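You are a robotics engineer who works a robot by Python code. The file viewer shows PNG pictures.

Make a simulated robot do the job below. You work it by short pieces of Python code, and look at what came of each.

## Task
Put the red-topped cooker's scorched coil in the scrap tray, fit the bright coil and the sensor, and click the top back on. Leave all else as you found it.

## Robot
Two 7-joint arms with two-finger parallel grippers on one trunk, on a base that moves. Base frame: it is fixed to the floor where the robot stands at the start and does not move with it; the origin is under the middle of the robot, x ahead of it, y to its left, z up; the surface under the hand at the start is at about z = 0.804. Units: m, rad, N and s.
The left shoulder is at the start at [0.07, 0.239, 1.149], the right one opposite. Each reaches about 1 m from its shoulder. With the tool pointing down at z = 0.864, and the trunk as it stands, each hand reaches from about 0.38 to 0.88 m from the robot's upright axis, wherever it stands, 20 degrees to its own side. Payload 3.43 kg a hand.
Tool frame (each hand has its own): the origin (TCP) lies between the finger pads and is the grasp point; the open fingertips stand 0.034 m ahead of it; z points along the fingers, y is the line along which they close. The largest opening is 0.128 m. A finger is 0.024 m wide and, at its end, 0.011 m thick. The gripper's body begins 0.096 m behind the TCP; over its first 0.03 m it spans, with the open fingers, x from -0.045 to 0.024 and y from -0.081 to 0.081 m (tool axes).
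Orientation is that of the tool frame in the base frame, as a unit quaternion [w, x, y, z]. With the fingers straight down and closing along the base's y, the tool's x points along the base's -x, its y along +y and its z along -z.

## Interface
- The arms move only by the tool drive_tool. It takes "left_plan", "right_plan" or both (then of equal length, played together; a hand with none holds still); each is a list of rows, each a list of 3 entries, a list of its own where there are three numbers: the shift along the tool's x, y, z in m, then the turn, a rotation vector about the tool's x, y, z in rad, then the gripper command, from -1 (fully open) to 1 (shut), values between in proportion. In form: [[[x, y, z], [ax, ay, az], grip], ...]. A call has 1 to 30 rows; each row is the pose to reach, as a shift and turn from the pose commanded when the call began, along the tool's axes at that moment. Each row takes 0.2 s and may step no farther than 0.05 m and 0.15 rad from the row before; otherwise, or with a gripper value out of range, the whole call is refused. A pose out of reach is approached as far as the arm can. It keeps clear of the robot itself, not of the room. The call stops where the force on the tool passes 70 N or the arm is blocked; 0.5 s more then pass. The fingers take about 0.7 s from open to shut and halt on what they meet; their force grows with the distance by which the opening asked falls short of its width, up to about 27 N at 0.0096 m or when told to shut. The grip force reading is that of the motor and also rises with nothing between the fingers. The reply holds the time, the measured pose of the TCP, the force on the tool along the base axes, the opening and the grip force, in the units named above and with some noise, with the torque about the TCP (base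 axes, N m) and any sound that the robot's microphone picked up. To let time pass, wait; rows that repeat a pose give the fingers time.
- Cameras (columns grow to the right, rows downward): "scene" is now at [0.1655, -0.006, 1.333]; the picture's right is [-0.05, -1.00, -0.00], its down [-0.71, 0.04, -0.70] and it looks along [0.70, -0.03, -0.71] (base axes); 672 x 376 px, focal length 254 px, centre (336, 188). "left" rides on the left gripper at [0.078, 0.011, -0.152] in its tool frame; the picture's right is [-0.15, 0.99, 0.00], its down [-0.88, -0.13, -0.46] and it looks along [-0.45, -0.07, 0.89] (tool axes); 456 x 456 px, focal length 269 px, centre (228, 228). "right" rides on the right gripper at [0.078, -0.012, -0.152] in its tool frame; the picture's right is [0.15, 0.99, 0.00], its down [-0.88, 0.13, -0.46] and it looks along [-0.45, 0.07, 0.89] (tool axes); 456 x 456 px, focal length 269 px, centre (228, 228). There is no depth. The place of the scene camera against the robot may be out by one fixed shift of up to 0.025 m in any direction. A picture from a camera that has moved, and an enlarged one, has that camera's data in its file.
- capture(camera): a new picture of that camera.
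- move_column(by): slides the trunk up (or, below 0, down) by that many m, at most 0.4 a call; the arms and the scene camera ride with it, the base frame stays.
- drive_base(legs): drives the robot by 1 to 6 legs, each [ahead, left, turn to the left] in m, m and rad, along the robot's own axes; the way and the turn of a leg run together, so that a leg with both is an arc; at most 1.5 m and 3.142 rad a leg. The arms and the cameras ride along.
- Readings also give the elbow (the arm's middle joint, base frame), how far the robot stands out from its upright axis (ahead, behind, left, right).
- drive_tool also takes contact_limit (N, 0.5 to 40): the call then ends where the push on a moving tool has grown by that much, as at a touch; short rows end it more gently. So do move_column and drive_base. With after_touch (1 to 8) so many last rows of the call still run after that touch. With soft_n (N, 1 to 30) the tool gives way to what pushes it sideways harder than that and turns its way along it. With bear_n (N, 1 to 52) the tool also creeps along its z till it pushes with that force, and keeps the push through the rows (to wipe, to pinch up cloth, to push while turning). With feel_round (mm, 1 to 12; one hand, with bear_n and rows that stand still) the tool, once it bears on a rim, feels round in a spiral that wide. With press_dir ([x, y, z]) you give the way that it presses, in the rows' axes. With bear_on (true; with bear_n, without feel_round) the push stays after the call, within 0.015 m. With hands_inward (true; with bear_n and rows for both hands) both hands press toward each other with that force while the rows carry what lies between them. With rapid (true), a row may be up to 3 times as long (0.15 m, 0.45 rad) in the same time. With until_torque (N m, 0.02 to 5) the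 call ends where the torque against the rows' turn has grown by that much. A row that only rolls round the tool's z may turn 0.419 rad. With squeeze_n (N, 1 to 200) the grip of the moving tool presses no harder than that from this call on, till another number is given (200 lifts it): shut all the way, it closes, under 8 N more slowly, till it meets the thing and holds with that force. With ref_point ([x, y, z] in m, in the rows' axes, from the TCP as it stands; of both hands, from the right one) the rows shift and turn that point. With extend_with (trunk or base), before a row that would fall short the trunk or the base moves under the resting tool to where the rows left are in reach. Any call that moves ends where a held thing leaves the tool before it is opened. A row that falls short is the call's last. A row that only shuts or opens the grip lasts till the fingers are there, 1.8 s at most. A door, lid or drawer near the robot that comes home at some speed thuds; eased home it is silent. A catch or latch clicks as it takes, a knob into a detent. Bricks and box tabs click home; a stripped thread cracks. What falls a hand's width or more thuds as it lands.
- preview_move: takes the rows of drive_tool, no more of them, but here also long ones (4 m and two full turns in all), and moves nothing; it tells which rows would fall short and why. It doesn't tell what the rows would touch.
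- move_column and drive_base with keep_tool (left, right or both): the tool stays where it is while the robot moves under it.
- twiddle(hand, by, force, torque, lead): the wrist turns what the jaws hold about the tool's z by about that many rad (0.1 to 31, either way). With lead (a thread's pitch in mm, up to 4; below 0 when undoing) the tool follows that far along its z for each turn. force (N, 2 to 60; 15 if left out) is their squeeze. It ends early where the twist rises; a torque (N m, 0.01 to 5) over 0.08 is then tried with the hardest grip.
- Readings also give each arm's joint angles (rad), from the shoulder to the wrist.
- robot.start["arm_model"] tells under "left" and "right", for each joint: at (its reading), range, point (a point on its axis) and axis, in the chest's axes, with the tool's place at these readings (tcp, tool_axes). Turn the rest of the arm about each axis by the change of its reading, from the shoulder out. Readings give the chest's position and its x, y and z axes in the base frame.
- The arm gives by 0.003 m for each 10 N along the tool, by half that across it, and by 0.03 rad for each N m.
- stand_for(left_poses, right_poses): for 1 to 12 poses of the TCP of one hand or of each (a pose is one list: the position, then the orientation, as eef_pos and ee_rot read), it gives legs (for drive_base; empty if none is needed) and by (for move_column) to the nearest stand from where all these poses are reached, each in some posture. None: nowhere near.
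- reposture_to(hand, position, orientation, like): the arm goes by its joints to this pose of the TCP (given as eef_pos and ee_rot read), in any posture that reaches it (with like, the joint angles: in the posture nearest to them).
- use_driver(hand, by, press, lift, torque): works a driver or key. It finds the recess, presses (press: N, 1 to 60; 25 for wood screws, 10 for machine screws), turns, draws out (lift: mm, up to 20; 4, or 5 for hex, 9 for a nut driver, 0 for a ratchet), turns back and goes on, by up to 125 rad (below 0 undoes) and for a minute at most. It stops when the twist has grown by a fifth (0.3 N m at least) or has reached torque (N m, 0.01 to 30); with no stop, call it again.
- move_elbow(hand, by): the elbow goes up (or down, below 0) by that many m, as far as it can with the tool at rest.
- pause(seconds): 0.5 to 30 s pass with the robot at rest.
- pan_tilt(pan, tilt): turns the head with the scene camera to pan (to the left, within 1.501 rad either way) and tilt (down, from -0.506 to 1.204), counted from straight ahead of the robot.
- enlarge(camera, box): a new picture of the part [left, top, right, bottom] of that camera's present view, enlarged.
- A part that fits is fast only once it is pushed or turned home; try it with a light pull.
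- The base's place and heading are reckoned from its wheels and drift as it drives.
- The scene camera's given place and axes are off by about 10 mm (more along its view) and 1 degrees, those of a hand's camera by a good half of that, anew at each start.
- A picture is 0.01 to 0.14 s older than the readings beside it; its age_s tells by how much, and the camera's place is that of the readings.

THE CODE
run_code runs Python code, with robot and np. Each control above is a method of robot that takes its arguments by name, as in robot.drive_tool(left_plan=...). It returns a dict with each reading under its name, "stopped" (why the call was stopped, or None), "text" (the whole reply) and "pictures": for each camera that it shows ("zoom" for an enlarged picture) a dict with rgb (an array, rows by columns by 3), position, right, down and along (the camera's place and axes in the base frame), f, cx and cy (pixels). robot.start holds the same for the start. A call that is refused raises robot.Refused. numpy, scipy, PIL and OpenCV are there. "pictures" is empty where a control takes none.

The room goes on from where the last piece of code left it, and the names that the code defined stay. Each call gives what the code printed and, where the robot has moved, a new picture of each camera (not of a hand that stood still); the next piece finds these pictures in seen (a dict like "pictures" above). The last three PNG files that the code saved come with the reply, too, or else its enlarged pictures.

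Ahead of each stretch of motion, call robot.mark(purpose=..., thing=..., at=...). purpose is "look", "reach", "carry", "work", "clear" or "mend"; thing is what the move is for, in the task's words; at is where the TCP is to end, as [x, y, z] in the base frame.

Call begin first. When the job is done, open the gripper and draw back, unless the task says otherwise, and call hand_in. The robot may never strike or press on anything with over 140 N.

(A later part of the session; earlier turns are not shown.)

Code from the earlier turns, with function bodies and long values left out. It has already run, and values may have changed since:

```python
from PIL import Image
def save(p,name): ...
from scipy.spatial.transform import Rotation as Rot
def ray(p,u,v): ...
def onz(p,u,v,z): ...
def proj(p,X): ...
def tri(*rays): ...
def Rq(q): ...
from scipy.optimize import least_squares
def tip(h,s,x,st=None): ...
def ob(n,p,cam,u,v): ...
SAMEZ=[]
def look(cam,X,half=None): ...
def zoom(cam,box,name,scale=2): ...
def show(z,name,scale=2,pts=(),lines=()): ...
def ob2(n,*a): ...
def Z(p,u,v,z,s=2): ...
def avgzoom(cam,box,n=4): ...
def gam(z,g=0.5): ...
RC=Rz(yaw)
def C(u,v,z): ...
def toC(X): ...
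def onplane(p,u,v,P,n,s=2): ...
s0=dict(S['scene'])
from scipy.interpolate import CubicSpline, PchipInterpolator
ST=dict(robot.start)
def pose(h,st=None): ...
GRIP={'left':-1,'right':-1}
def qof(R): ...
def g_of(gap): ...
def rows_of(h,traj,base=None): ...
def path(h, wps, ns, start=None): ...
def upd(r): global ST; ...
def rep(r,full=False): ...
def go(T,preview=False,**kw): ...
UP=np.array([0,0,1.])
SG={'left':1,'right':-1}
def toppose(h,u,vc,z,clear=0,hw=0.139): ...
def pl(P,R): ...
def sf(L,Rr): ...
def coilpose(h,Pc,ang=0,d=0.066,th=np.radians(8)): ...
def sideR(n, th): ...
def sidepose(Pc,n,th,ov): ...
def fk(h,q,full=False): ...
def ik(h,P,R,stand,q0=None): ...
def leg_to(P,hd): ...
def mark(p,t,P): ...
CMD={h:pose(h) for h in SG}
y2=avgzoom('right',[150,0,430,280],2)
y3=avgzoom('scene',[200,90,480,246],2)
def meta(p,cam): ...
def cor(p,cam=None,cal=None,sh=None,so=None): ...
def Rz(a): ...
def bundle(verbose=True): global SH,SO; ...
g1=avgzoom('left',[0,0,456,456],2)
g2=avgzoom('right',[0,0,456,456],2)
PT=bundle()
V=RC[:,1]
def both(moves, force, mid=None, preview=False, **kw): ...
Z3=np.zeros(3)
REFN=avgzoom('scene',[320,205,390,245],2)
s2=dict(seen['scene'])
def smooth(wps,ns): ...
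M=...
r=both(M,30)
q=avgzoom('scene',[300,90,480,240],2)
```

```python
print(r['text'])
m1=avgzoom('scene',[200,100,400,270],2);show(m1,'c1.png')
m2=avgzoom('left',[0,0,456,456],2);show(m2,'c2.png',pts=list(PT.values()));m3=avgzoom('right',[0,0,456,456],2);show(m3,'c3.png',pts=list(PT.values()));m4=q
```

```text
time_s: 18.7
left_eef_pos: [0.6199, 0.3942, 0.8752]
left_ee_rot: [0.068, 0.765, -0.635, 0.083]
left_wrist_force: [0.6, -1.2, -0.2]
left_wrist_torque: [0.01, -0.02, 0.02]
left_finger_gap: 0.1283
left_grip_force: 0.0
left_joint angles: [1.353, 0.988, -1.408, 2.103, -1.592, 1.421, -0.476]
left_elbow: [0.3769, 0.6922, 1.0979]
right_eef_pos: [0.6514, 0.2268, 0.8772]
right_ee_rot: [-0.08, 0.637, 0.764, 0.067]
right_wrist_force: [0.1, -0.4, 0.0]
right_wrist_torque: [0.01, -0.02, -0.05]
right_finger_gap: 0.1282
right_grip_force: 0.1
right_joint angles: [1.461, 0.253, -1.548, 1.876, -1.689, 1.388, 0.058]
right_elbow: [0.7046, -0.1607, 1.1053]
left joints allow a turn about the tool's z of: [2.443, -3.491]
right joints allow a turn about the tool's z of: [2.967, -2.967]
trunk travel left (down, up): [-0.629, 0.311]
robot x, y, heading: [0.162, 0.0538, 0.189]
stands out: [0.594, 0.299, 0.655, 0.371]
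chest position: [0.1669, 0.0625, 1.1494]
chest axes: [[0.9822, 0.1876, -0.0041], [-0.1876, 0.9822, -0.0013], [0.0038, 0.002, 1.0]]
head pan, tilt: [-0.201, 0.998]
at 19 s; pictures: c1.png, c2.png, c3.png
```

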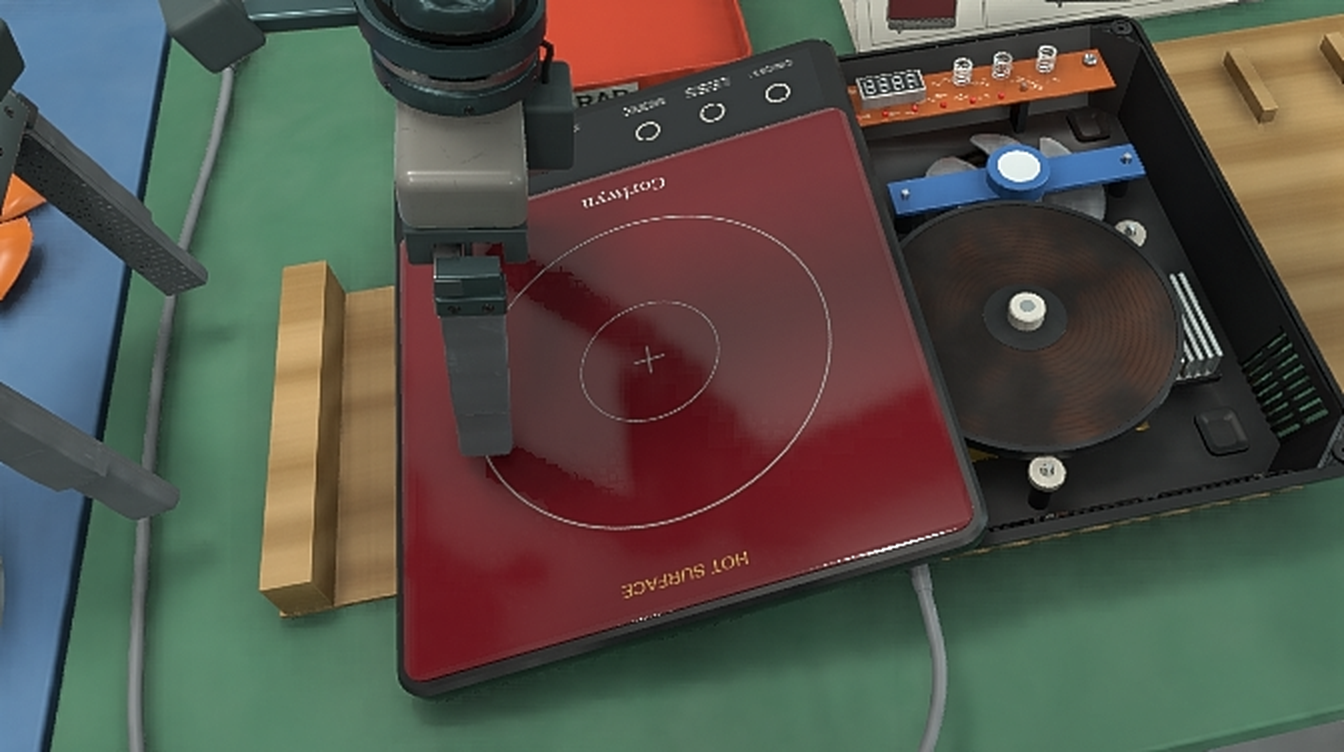

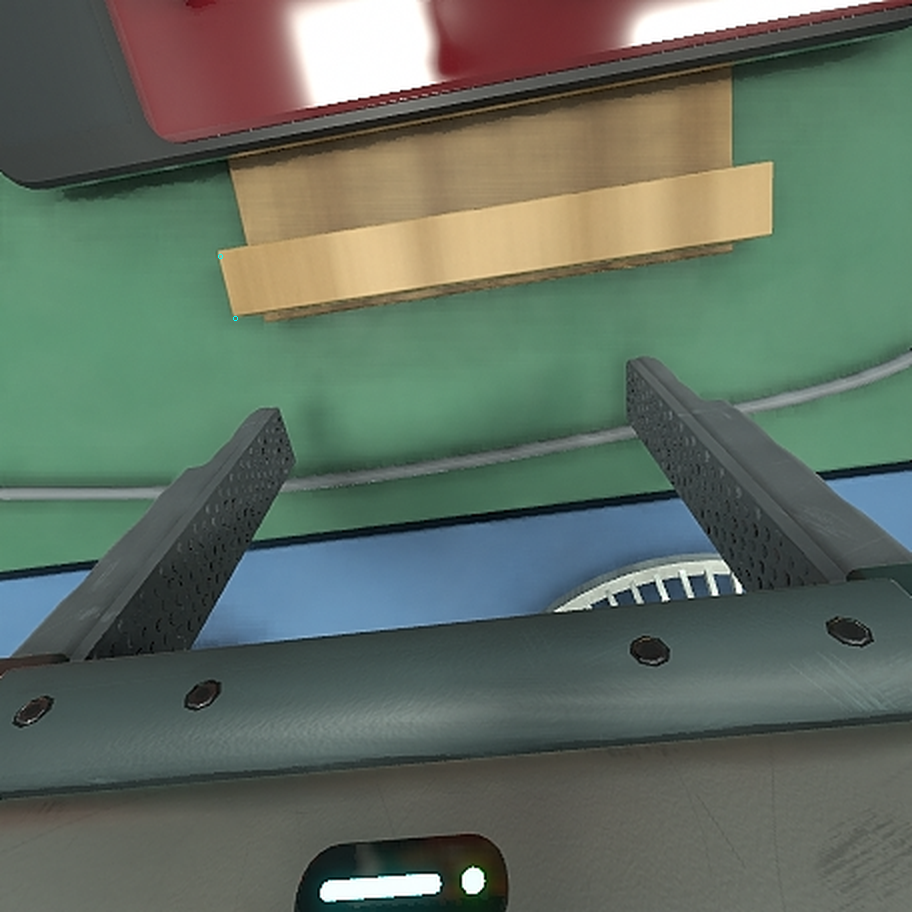

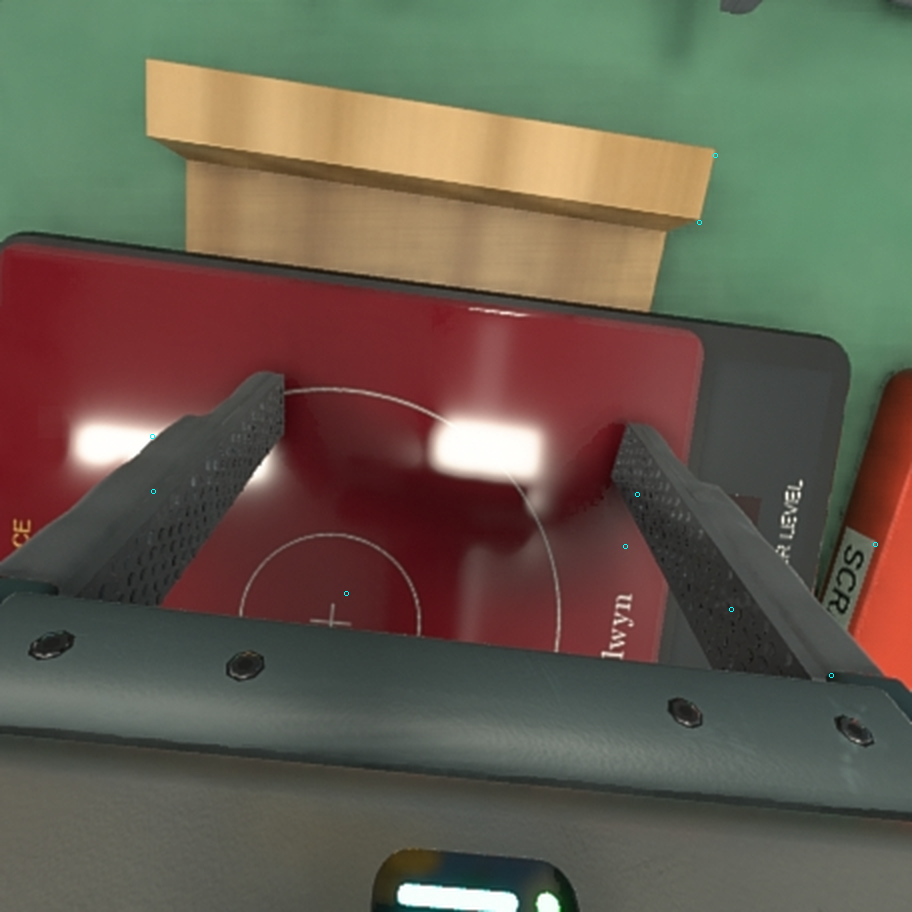

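```python
ob2('cr5',m2,217,250,m3,699,220,m1,326,260);ob2('cr6',m2,233,316,m3,715,150,m1,283,267)
ob2('cr7',m2,773,162,m3,146,136,m1,311,580);ob2('cr8',m2,773,234,m3,146,59,m1,260,589);SAMEZ[0]+=['cr7','cr8']
PT=bundle()
for k in ('cross','onoff','more','cr1','cr3','cr6','cr7','cr8','b_nl'): print(k,toC(PT[k]))
zt=0.8665
print('ring',[np.linalg.norm((Z(p,u,v,zt)-PT['cross'])[:2]).round(4) for p,u,v in [(g1,510,195),(g2,397,229),(y2,443,73),(y2,400,581),(y2,187,340),(y2,655,305)]])
TOPC=toC(PT['cross'])
def fit_top(pts,lines,rings,x0):
    # pts:(pic,u,v,model) lines:(pic,u,v,axis,value,z) rings:(pic,u,v,r); pose = rotvec+shift about cross, cooker axes
    def W(x,M): return C(*(Rot.from_rotvec(x[:3]).apply(np.array(M)-TOPC)+TOPC+x[3:]))
    def back(x,p,u,v,z):
        R=Rot.from_rotvec(x[:3]).as_matrix();X=onplane(p,u,v,W(x,[0,0,z]),RC@R[:,2]);return R.T@(toC(X)-TOPC-x[3:])+TOPC
    def f(x):
        r=[]
        for p,u,v,M in pts: r+=list((back(x,p,u,v,M[2])-M)[:2])
        for p,u,v,ax,val,z in lines: r.append(back(x,p,u,v,z)[ax]-val)
        for p,u,v,rad in rings: r.append(np.linalg.norm((back(x,p,u,v,TOPC[2])-TOPC)[:2])-rad)
        return np.array(r)*1000
    s=least_squares(f,x0);print('fit',s.x,s.fun.round(1));return s.x,(lambda M:W(s.x,M))
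xt,WT=fit_top([(m1,649,358.5,TOPC),(m3,331.5,623,TOPC),(m1,777.5,92.5,toC(PT['onoff'])),(m1,647.5,131,toC(PT['more']))],
 [(m3,100,240,1,0.139,0.861),(m3,760,327,1,0.139,0.861),(m1,396,500,1,0.139,0.86),(m1,918,300,1,-0.141,0.86),(m3,838,470,0,0.205,0.86)],
 [(m3,330,388,0.092),(m3,559,620,0.092),(m1,831,335,0.092),(m1,620,528,0.092),(m1,685,216,0.092)],np.array([-0.2,0,0,0,0.2,0]))
for M in ([-0.14,0.139,0.85],[0.2,0.139,0.85],[-0.14,-0.141,0.85],[0.2,-0.141,0.85],[0.04,0.139,0.85],[0.04,-0.141,0.85],[0.04,0.07,0.8665],[0.04,0.139,0.861]): print(M,toC(WT(M)))
m5=avgzoom('left',[0,20,150,170]);show(gam(m5),'c1.png',lines=[[WT([-0.14,0.139,z]),WT([0.2,0.139,z])] for z in (0.85,0.861)])
m6=avgzoom('scene',[335,135,445,225]);show(gam(m6,0.6),'c2.png')
m7=avgzoom('scene',[410,180,470,220]);show(gam(m7,0.5),'c3.png')
```

```text
cost 99.41549204475812 249 worst [('fixright', np.float64(-3.3)), ('fixright', np.float64(-2.5)), ('fixleft', np.float64(-2.4)), ('sdholeleft0', np.float64(2.3))]
{'scene': array([ 0.0073, -0.0089,  0.0131,  0.0146,  0.0146, -0.0004]), 'left': array([-0.0078, -0.0052, -0.0068,  0.0023, -0.0009,  0.0011]), 'right': array([ 0.0072, -0.0077,  0.0039,  0.0027, -0.0043,  0.0004])} [ 0.0018 -0.0069  0.0171] {0: array([-0.0012,  0.0013, -0.0005])}
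cross [-0.0013  0.0005  0.8671]
onoff [ 0.162  -0.1005  0.8637]
more [ 0.1613 -0.0204  0.8647]
cr1 [-0.0805  0.2381  0.8314]
cr3 [0.1185 0.2375 0.8309]
cr6 [0.1183 0.3916 0.8317]
cr7 [-0.0803  0.3684  0.8321]
cr8 [-0.0802  0.3917  0.8323]
b_nl [-0.1805 -0.1707  0.8035]
ring [np.float64(0.0933), np.float64(0.0955), np.float64(0.0931), np.float64(0.0929), np.float64(0.0945), np.float64(0.0931)]
fit [-0.1707  0.0024  0.0104  0.0002  0.1967 -0.0173] [ 0.3 -1.6  0.6  1.2  0.4 -0.5  0.2 -0.5  1.6  1.   0.9 -0.5 -1.8  2.9
  1.   4.3  1.4  1.8]
[-0.14, 0.139, 0.85] [-0.1413  0.3294  0.8099]
[0.2, 0.139, 0.85] [0.1987 0.3328 0.8088]
[-0.14, -0.141, 0.85] [-0.1384  0.0535  0.8575]
[0.2, -0.141, 0.85] [0.2016 0.0569 0.8563]
[0.04, 0.139, 0.85] [0.0387 0.3312 0.8093]
[0.04, -0.141, 0.85] [0.0416 0.0553 0.8569]
[0.04, 0.07, 0.8665] [0.0394 0.266  0.8373]
[0.04, 0.139, 0.861] [0.0387 0.3331 0.8201]
at 19 s; pictures: c1.png, c2.png, c3.png
```

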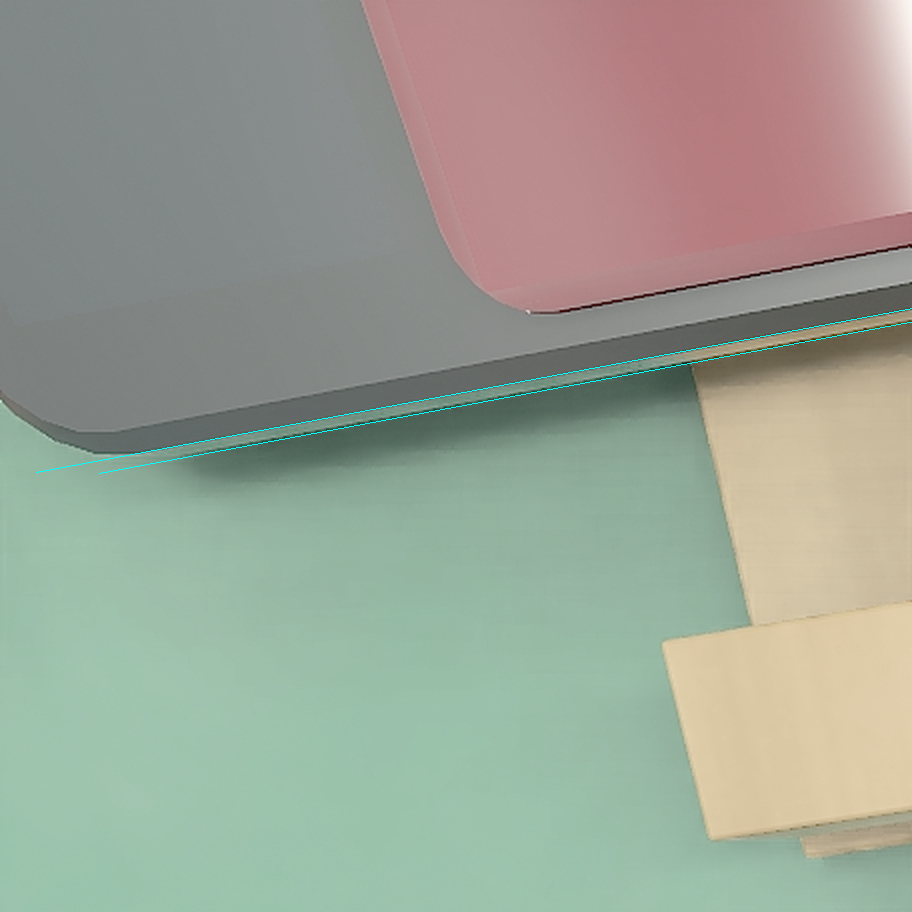

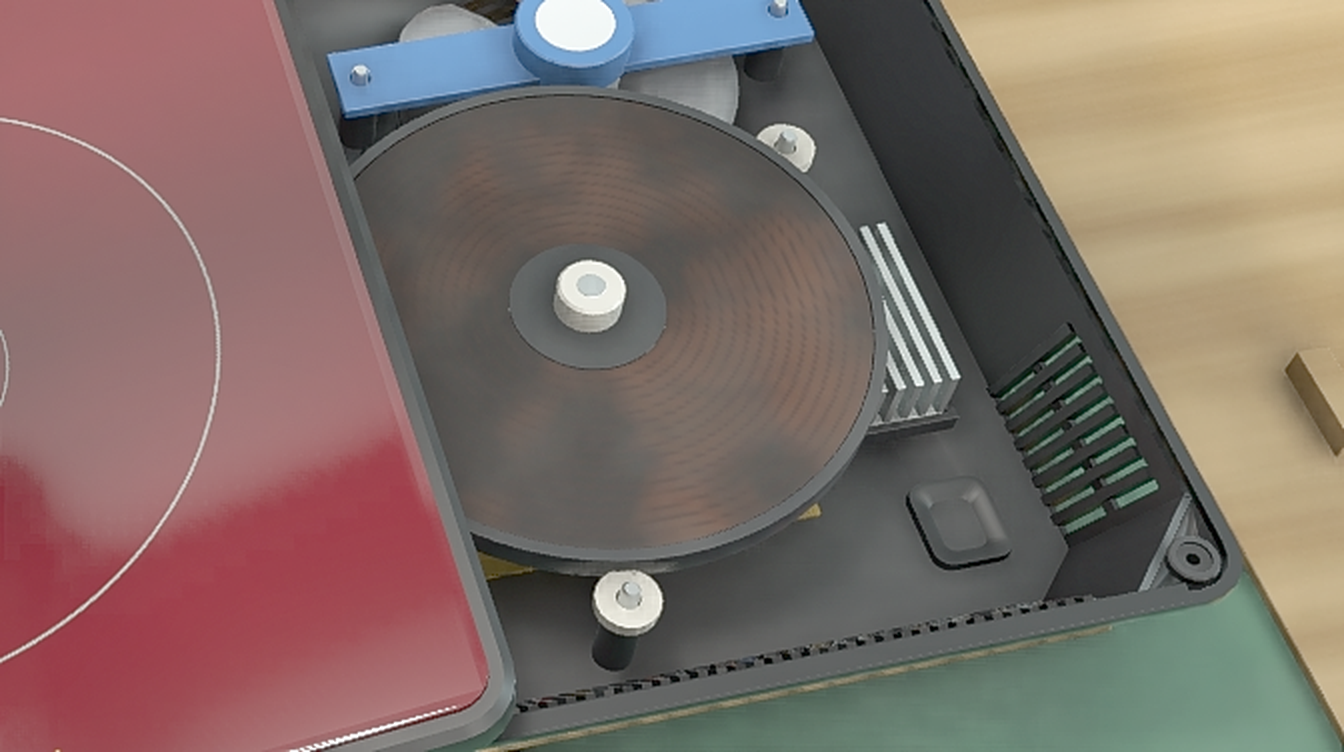

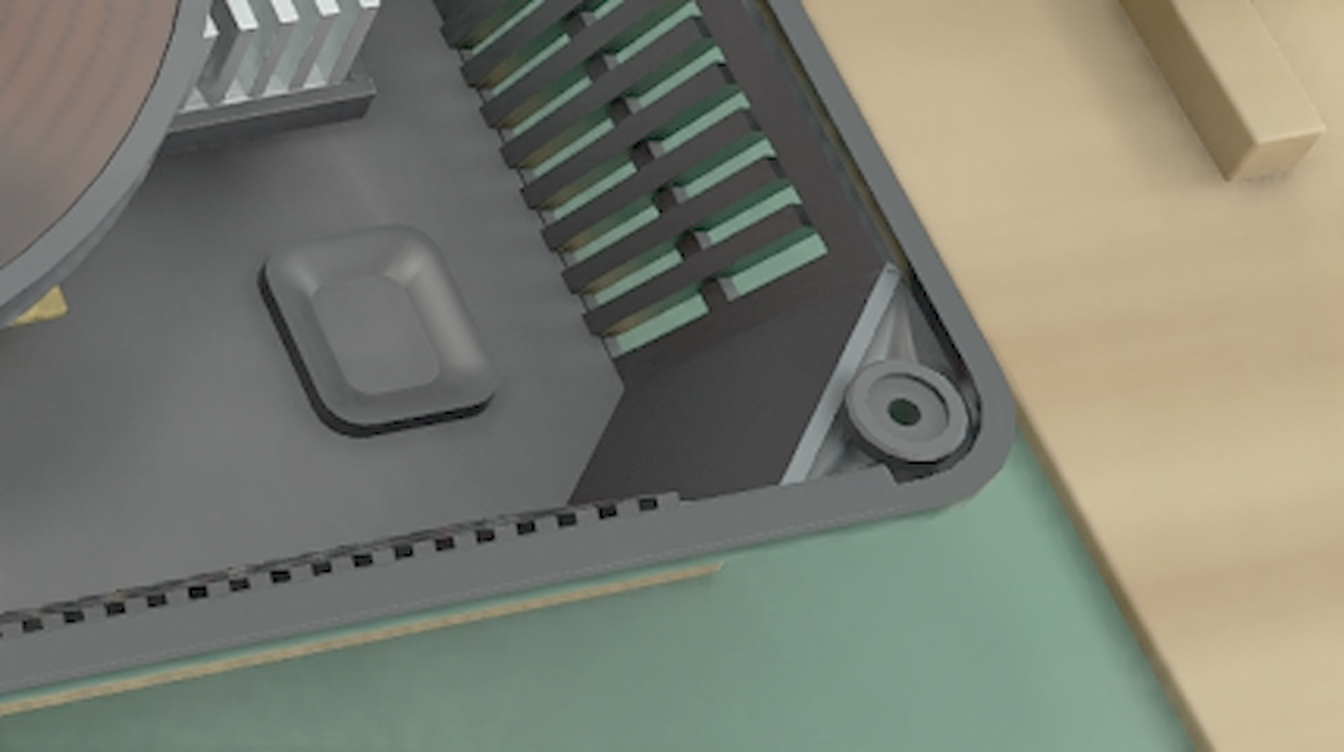

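```python
T4=np.radians(4);Vt=Rz(0.0104)@V
L=sidepose(C(0.0387,0.3365,0.845),Vt,T4,0.0);Rr=sidepose(C(0.0416,0.049,0.880),-Vt,T4,0.0)
T={'left':path('left',[(CMD['left'][0]+UP*0.004,CMD['left'][1],-1),(*L,-1)],[6,8]),
   'right':path('right',[(CMD['right'][0]+UP*0.035-V*0.02,CMD['right'][1],-1),(Rr[0]+UP*0.02+V*0.03,Rr[1],-1),(*Rr,-1)],[3,8,3])}
mark('mend','top of the red-topped cooker',Rr[0])
r=go(T)
n1=avgzoom('left',[0,0,456,456],2);show(n1,'c1.png',pts=list(PT.values()),lines=[[WT([-0.14,0.139,z]),WT([0.2,0.139,z])] for z in (0.861,)])
n2=avgzoom('right',[0,0,456,456],2);show(n2,'c2.png',lines=[[WT([-0.14,-0.141,z]),WT([0.2,-0.141,z])] for z in (0.85,0.861)])
n3=avgzoom('scene',[300,100,480,230],2);show(n3,'c3.png')
```

```text
t 22.4 stopped: None
  > left joints allow a turn about the tool's z of: [2.793, -3.142]
  > right joints allow a turn about the tool's z of: [3.142, -2.618]
  left C [0.0382 0.3518 0.8797] F [ 0.2761 -0.1542 -0.2   ] T [-0.008   0.0117  0.01  ] gap 0.1283 0.0
  right C [0.041  0.0335 0.9128] F [-0.2898 -0.4539  0.    ] T [ 0.    0.   -0.01] gap 0.1282 0.1
at 22 s; pictures: scene, right, left, c1.png, c2.png, c3.png
```

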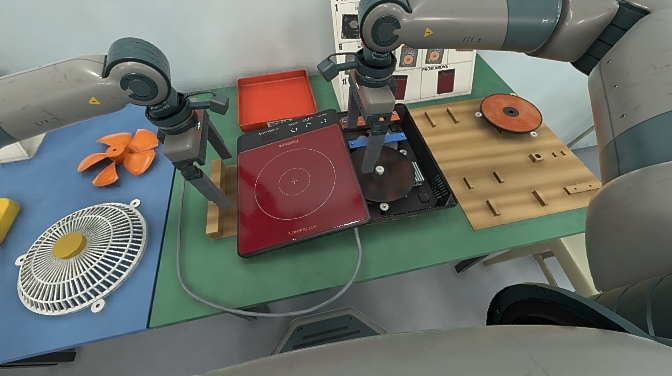

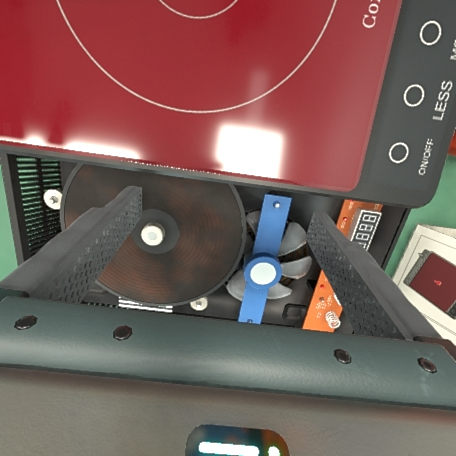

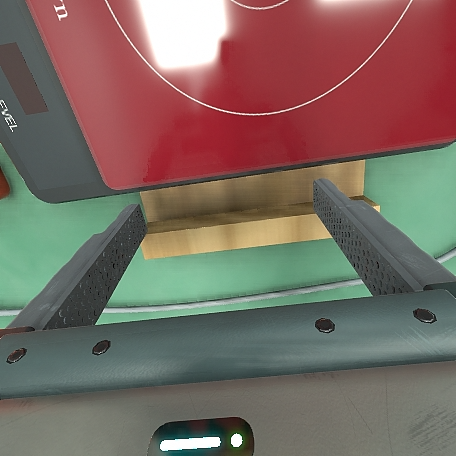

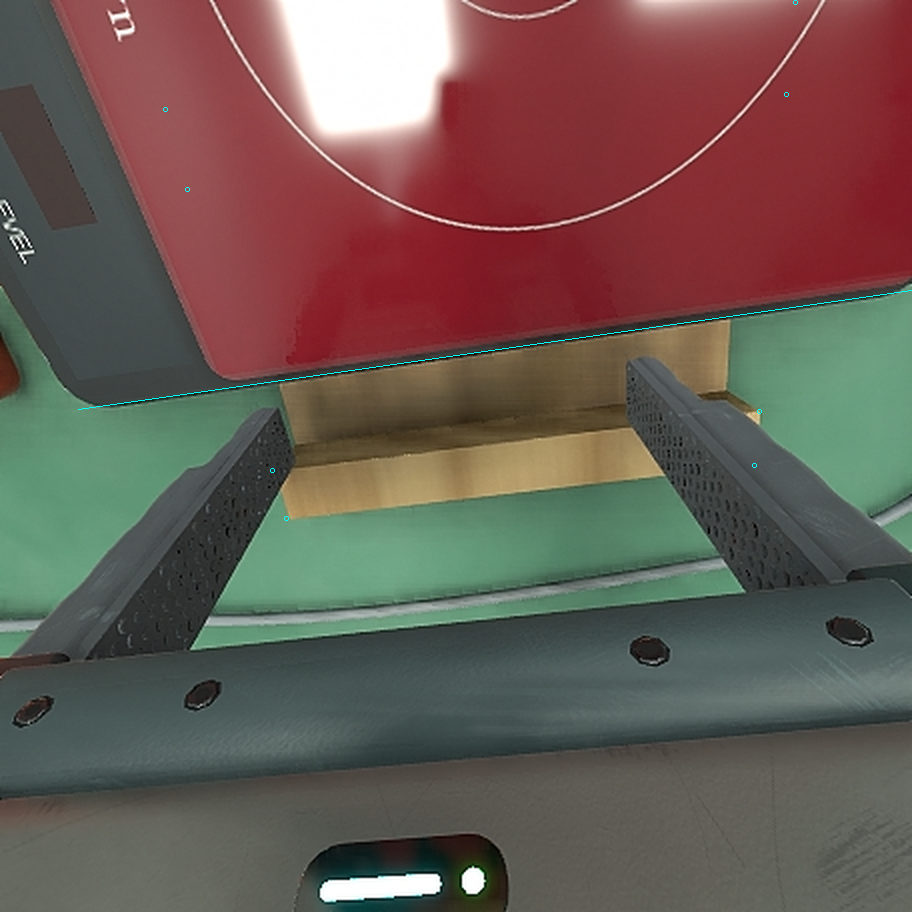

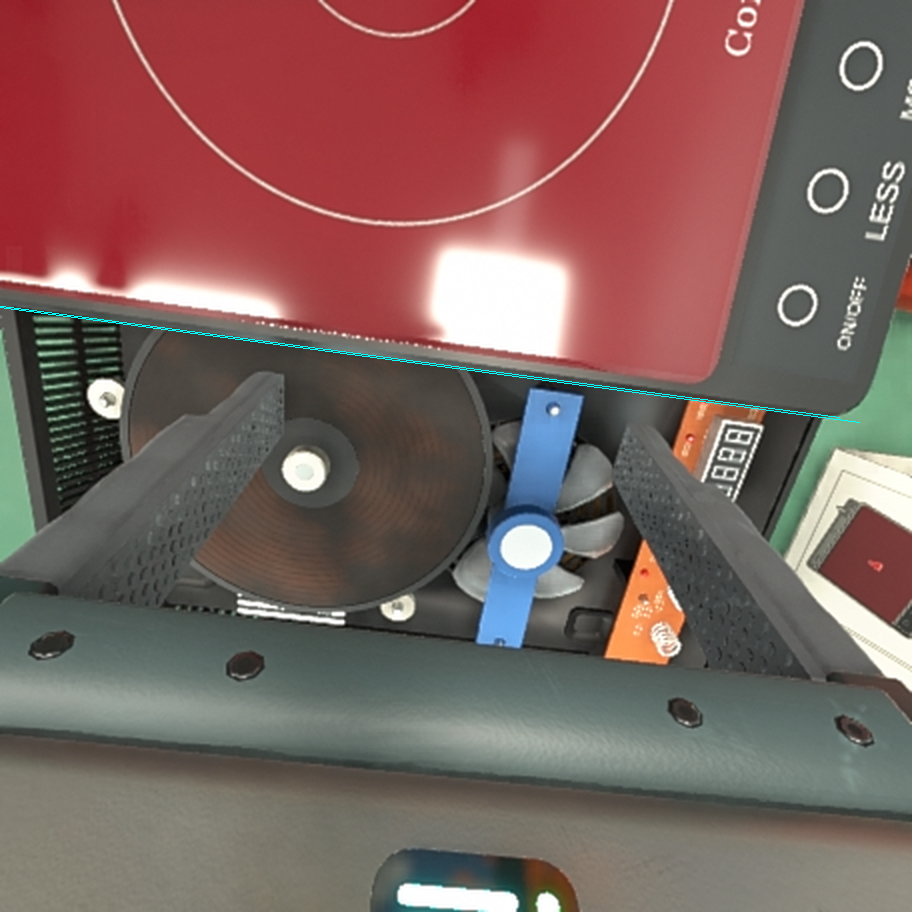

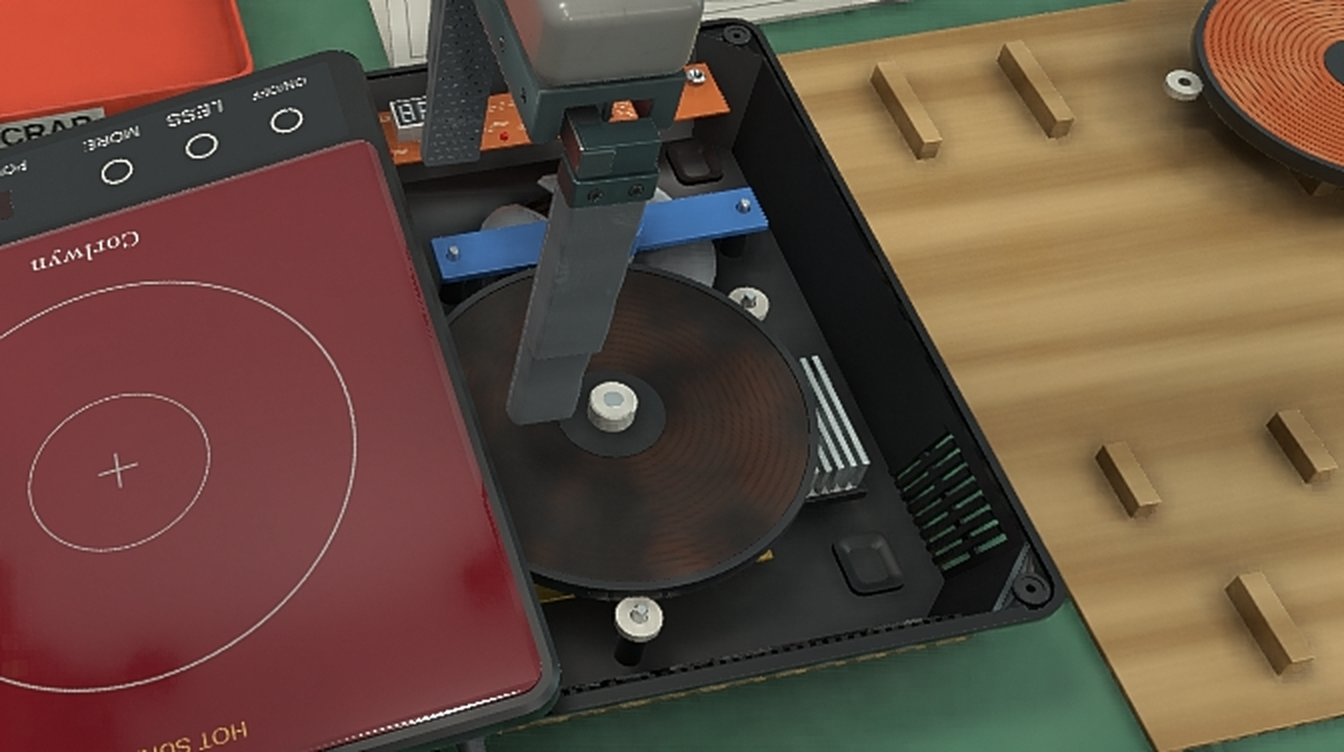

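```python
n4=avgzoom('right',[30,130,250,350],2);show(gam(n4,0.7),'c1.png')
def T2(*a): 
    X,e=tri(*[ray(cor(a[i]),a[i+1]/2,a[i+2]/2) for i in range(0,len(a),3)]);return toC(X),e
print('sensor top',T2(n2,303,471,n3,614,399));print('hub',T2(n2,313,463,m6,588,306));print('near ear',T2(n2,108,399,m6,629,598));print('right ear',T2(n2,397,605,m6,786,146))
print('motor',T2(n2,526,547,m4,614,238));print('peg',T2(n2,554,410,n3,454,250))
print('floor',T2(m2,731,168,m3,186,160)[0],T2(n1,727,392,m3,186,160,m1,337,606),T2(m3,666,232,m1,345,292,y3,122,367))
print('onoff',T2(n2,797.5,305,n3,286.5,120),toC(WT(toC(PT['onoff']))))
print('tips in scene',[proj(cor(n3),tip('right',s,x,ST))*2 for s in (-1,1) for x in (-1,1)])
```

```text
sensor top (array([-0.0174,  0.0014,  0.8604]), [0.0011, 0.0011])
hub (array([-0.0159,  0.0004,  0.8489]), [0.001, 0.001])
near ear (array([-0.1046,  0.0164,  0.8454]), [0.0009, 0.0009])
right ear (array([ 0.0293, -0.0741,  0.8459]), [0.0014, 0.0014])
motor (array([ 0.0857, -0.0267,  0.8523]), [0.0008, 0.0008])
peg (array([0.0852, 0.0398, 0.8469]), [0.0006, 0.0006])
floor [-0.0722  0.3656  0.8192] (array([-0.0811,  0.3688,  0.8009]), [0.0008, 0.0003, 0.0011]) (array([0.1166, 0.3679, 0.8048]), [0.0003, 0.0003, 0.0002])
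onoff (array([0.1601, 0.0985, 0.8663]), [0.0003, 0.0003]) [0.1632 0.0988 0.8631]
tips in scene [array([564.2235, 394.2274]), array([506.4919, 402.2945]), array([478.1801, 159.5372]), array([426.2695, 165.315 ])]
at 22 s; pictures: c1.png
```

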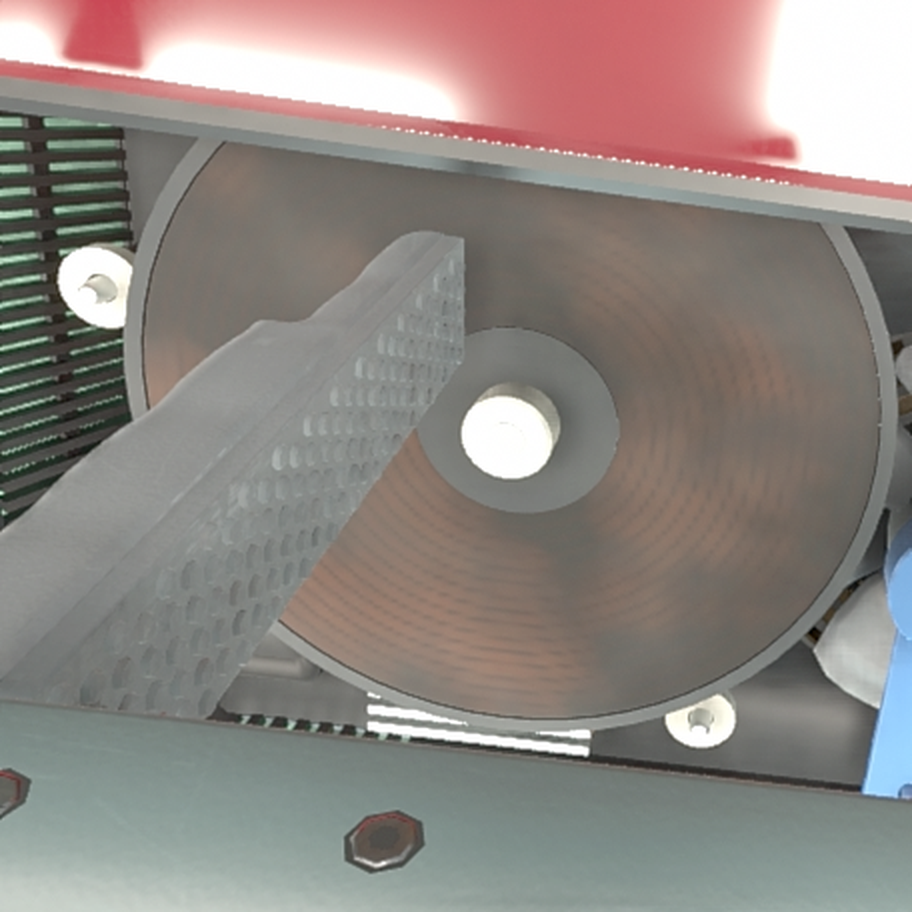

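```python
L=sidepose(C(0.0387,0.3345,0.8075),Vt,T4,0.0);Rr=sidepose(C(0.0416,0.0535,0.853),-Vt,T4,0.0)
T={'left':path('left',[(*L,-1)],[9]),'right':path('right',[(*Rr,-1)],[9])}
mark('mend','top of the red-topped cooker',Rr[0])
r=go(T,contact_limit=6)
for h in SG: print(h,[toC(tip(h,s,1,ST)) for s in (-1,1)])
```

```text
t 25.1 stopped: stopped in row 9 (right hand): the force on the tool changed by as much as was asked; the commanded pose now lies on the row's line, as far along as the tool got
  > left joints allow a turn about the tool's z of: [2.793, -3.142]
  > right joints allow a turn about the tool's z of: [3.142, -2.793]
  > stopped in row 9 (right hand): the force on the tool changed by as much as was asked; the commanded pose now lies on the row's line, as far along as the tool got
  left C [0.0383 0.3486 0.8426] F [0.4489 0.2201 0.4   ] T [-0.0196  0.0037  0.    ] gap 0.1283 0.0
  right C [0.0422 0.0376 0.8891] F [ 0.6081 -0.0137  0.5   ] T [-0.0005  0.051   0.02  ] gap 0.1281 0.0
left [array([0.1025, 0.335 , 0.8095]), array([-0.0258,  0.3342,  0.8097])]
right [array([-0.022 ,  0.0509,  0.8559]), array([0.1061, 0.0519, 0.8561])]
at 25 s; pictures: scene, right, left
```

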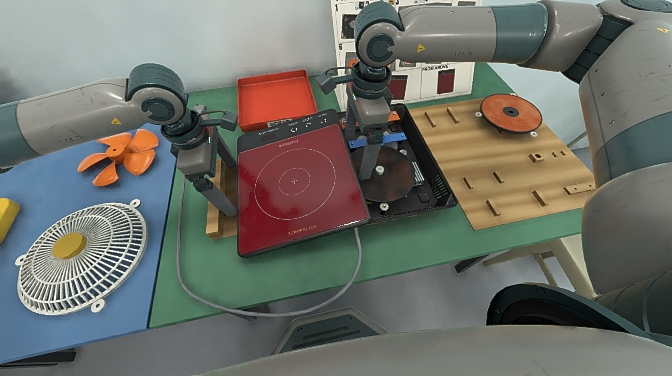

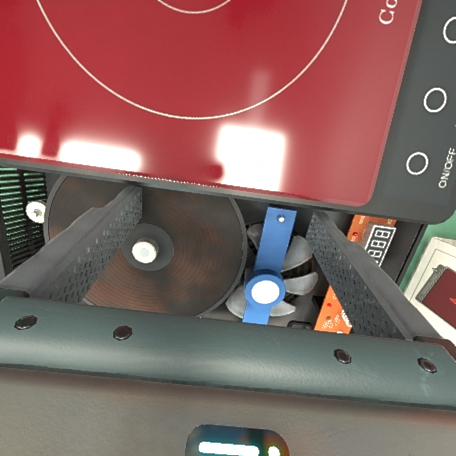

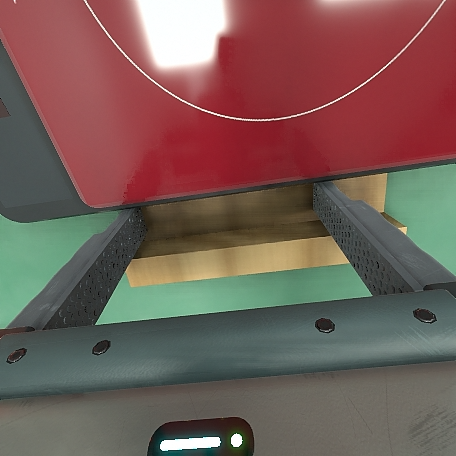

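```python
T={'left':path('left',[(CMD['left'][0]-UP*0.002-V*0.001,L[1],-1)],[2]),'right':path('right',[(CMD['right'][0]+V*0.0035-UP*0.001,Rr[1],-1)],[2])}
r=go(T)
RH={'left':L[1],'right':Rr[1]}
for h in SG: print(h,[toC(tip(h,s,1,ST)) for s in (-1,1)])
r=both([(Z3,Z3)]*4,42)
```

```text
t 26.1 stopped: None
  > left joints allow a turn about the tool's z of: [2.793, -3.142]
  > right joints allow a turn about the tool's z of: [3.142, -2.793]
  left C [0.039  0.3467 0.84  ] F [ 0.1542  0.2761 -0.7   ] T [0.   0.   0.04] gap 0.1283 0.2
  right C [0.0426 0.0403 0.8901] F [ 0.1505 -1.3518  2.4   ] T [-0.0562  0.1328  0.07  ] gap 0.1282 0.1
left [array([0.1033, 0.334 , 0.8069]), array([-0.025 ,  0.3319,  0.8069])]
right [array([-0.0218,  0.0534,  0.8573]), array([0.1064, 0.0546, 0.8567])]
t 27.3 stopped: None
  > left joints allow a turn about the tool's z of: [2.793, -3.316]
  > right joints allow a turn about the tool's z of: [3.142, -2.793]
  left C [0.0409 0.3453 0.8404] F [-1.0987 38.1749 -1.9   ] T [ 0.6862  0.0224 -0.2   ] gap 0.1275 0.1
  right C [0.0433 0.0429 0.8892] F [ -3.7712 -37.5557  10.9   ] T [-0.9164  0.0518  0.24  ] gap 0.128 0.1
  left rot dev [ 0.0401  0.0019 -0.0011] tips [array([0.1047, 0.3335, 0.8067]), array([-0.0228,  0.3323,  0.8068])]
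  right rot dev [-0.0368  0.0034  0.0019] tips [array([-0.021 ,  0.0546,  0.8558]), array([0.107 , 0.0562, 0.8554])]
at 27 s; pictures: scene, right
```

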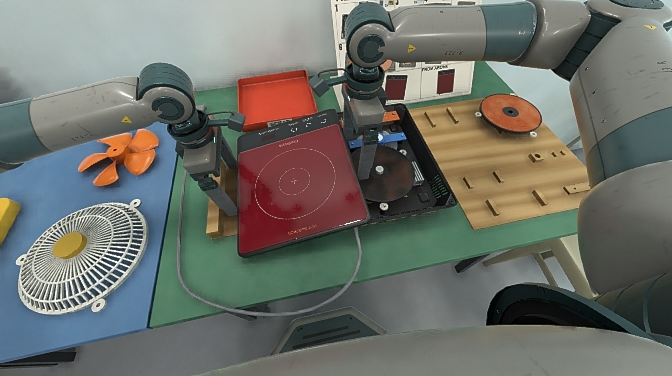

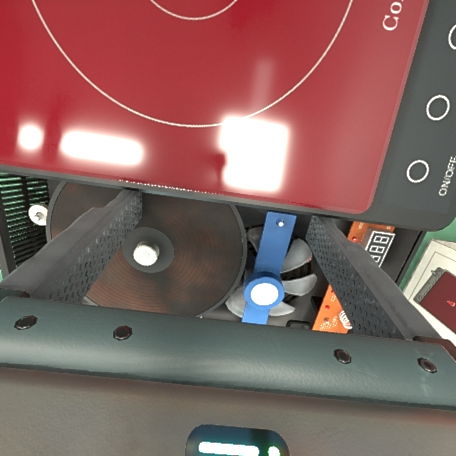

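```python
def both2(MV,force,**kw):
    a={h+'_plan':[[(RH[h].T@np.array(s,float)).tolist(),(RH[h].T@np.array(w,float)).tolist(),GRIP[h]] for s,w in MV[h]] for h in SG}
    if force:
        Pl,Pr=pose('left')[0],pose('right')[0];kw.update(bear_n=force,hands_inward=True,ref_point=(RH['right'].T@((Pl+Pr)/2-UP*0.025-Pr)).tolist())
    r=robot.drive_tool(**a,**kw);rep(r)
    for h in SG:
        if not r['stopped']: RH[h]=Rot.from_rotvec(MV[h][-1][1]).as_matrix()@RH[h]
        CMD[h]=(pose(h)[0],RH[h]);print(' ',h,'rot dev',RC.T@Rot.from_matrix(pose(h)[1]@RH[h].T).as_rotvec(),'tips',[toC(tip(h,s,1,ST)) for s in (-1,1)])
    return r
MV={'left':smooth([(UP*0.025,Z3),(UP*0.068,Z3)],[7,10]),'right':smooth([(UP*0.018,Z3),(UP*0.022,Z3)],[7,10])}
mark('mend','top of the red-topped cooker',pose('right')[0]+UP*0.022)
r=both2(MV,42)
```

```text
t 31.2 stopped: None
  > left joints allow a turn about the tool's z of: [2.793, -3.142]
  > right joints allow a turn about the tool's z of: [3.142, -2.793]
  left C [0.041  0.3458 0.9068] F [-0.1462 41.0476 -2.8   ] T [ 1.2359 -0.0311 -0.22  ] gap 0.1275 0.1
  right C [0.0431 0.0407 0.904 ] F [ -0.1013 -41.8149  -3.5   ] T [-1.1367 -0.0896  0.29  ] gap 0.128 0.1
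  left rot dev [ 0.0626 -0.0001 -0.0011] tips [array([0.1049, 0.3348, 0.8729]), array([-0.0226,  0.3336,  0.8728])]
  right rot dev [-0.0496  0.0031  0.0003] tips [array([-0.0211,  0.0521,  0.8705]), array([0.1069, 0.0534, 0.87  ])]
at 31 s; pictures: scene, right, left
```

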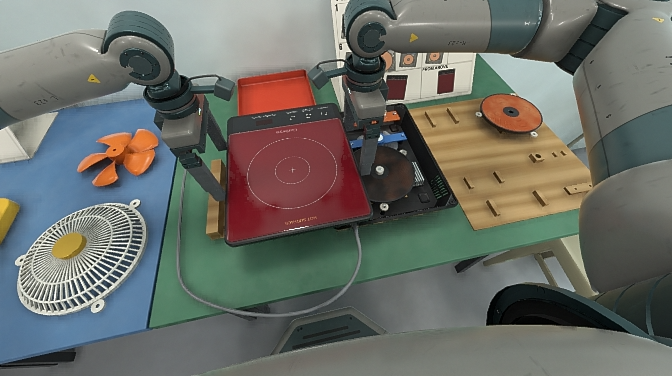

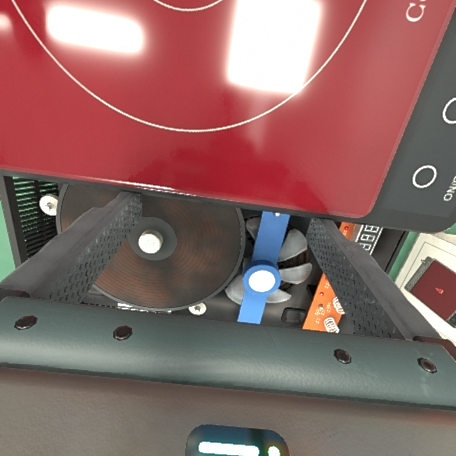

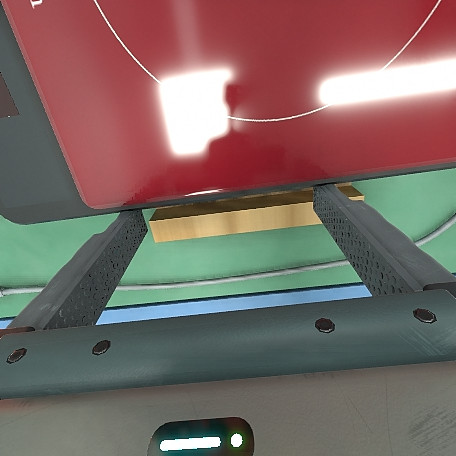

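```python
M=smooth([(V*0.02+UP*0.003,Z3),(V*0.145+UP*0.003,-UP*0.008),(V*0.1645-UP*0.008,-UP*0.01)],[4,16,4])
mark('carry','top of the red-topped cooker',pose('right')[0]+M[-1][0])
r=both2({h:M for h in SG},42)
n1=avgzoom('left',[0,0,456,456],2);show(n1,'c1.png')
n2=avgzoom('right',[0,0,456,456],2);show(n2,'c2.png',pts=list(PT.values()))
n3=avgzoom('scene',[270,100,480,240],2);show(n3,'c3.png',pts=list(PT.values()))
```

```text
t 36.5 stopped: None
  > left joints allow a turn about the tool's z of: [2.443, -3.491]
  > right joints allow a turn about the tool's z of: [2.967, -2.967]
  left C [0.0409 0.5121 0.9017] F [ 0.2493 36.6975 -4.4   ] T [ 1.1246 -0.0812 -0.1   ] gap 0.1275 0.2
  right C [0.0412 0.2065 0.8955] F [ -0.0156 -36.5383  -5.3   ] T [-0.9893 -0.1175  0.39  ] gap 0.128 0.0
  left rot dev [ 0.0468 -0.0032  0.0075] tips [array([0.1049, 0.5004, 0.8682]), array([-0.0226,  0.4994,  0.8678])]
  right rot dev [-0.0439  0.0029  0.009 ] tips [array([-0.023 ,  0.2182,  0.862 ]), array([0.105 , 0.2194, 0.8616])]
at 36 s; pictures: scene, right, left, c1.png, c2.png, c3.png
```

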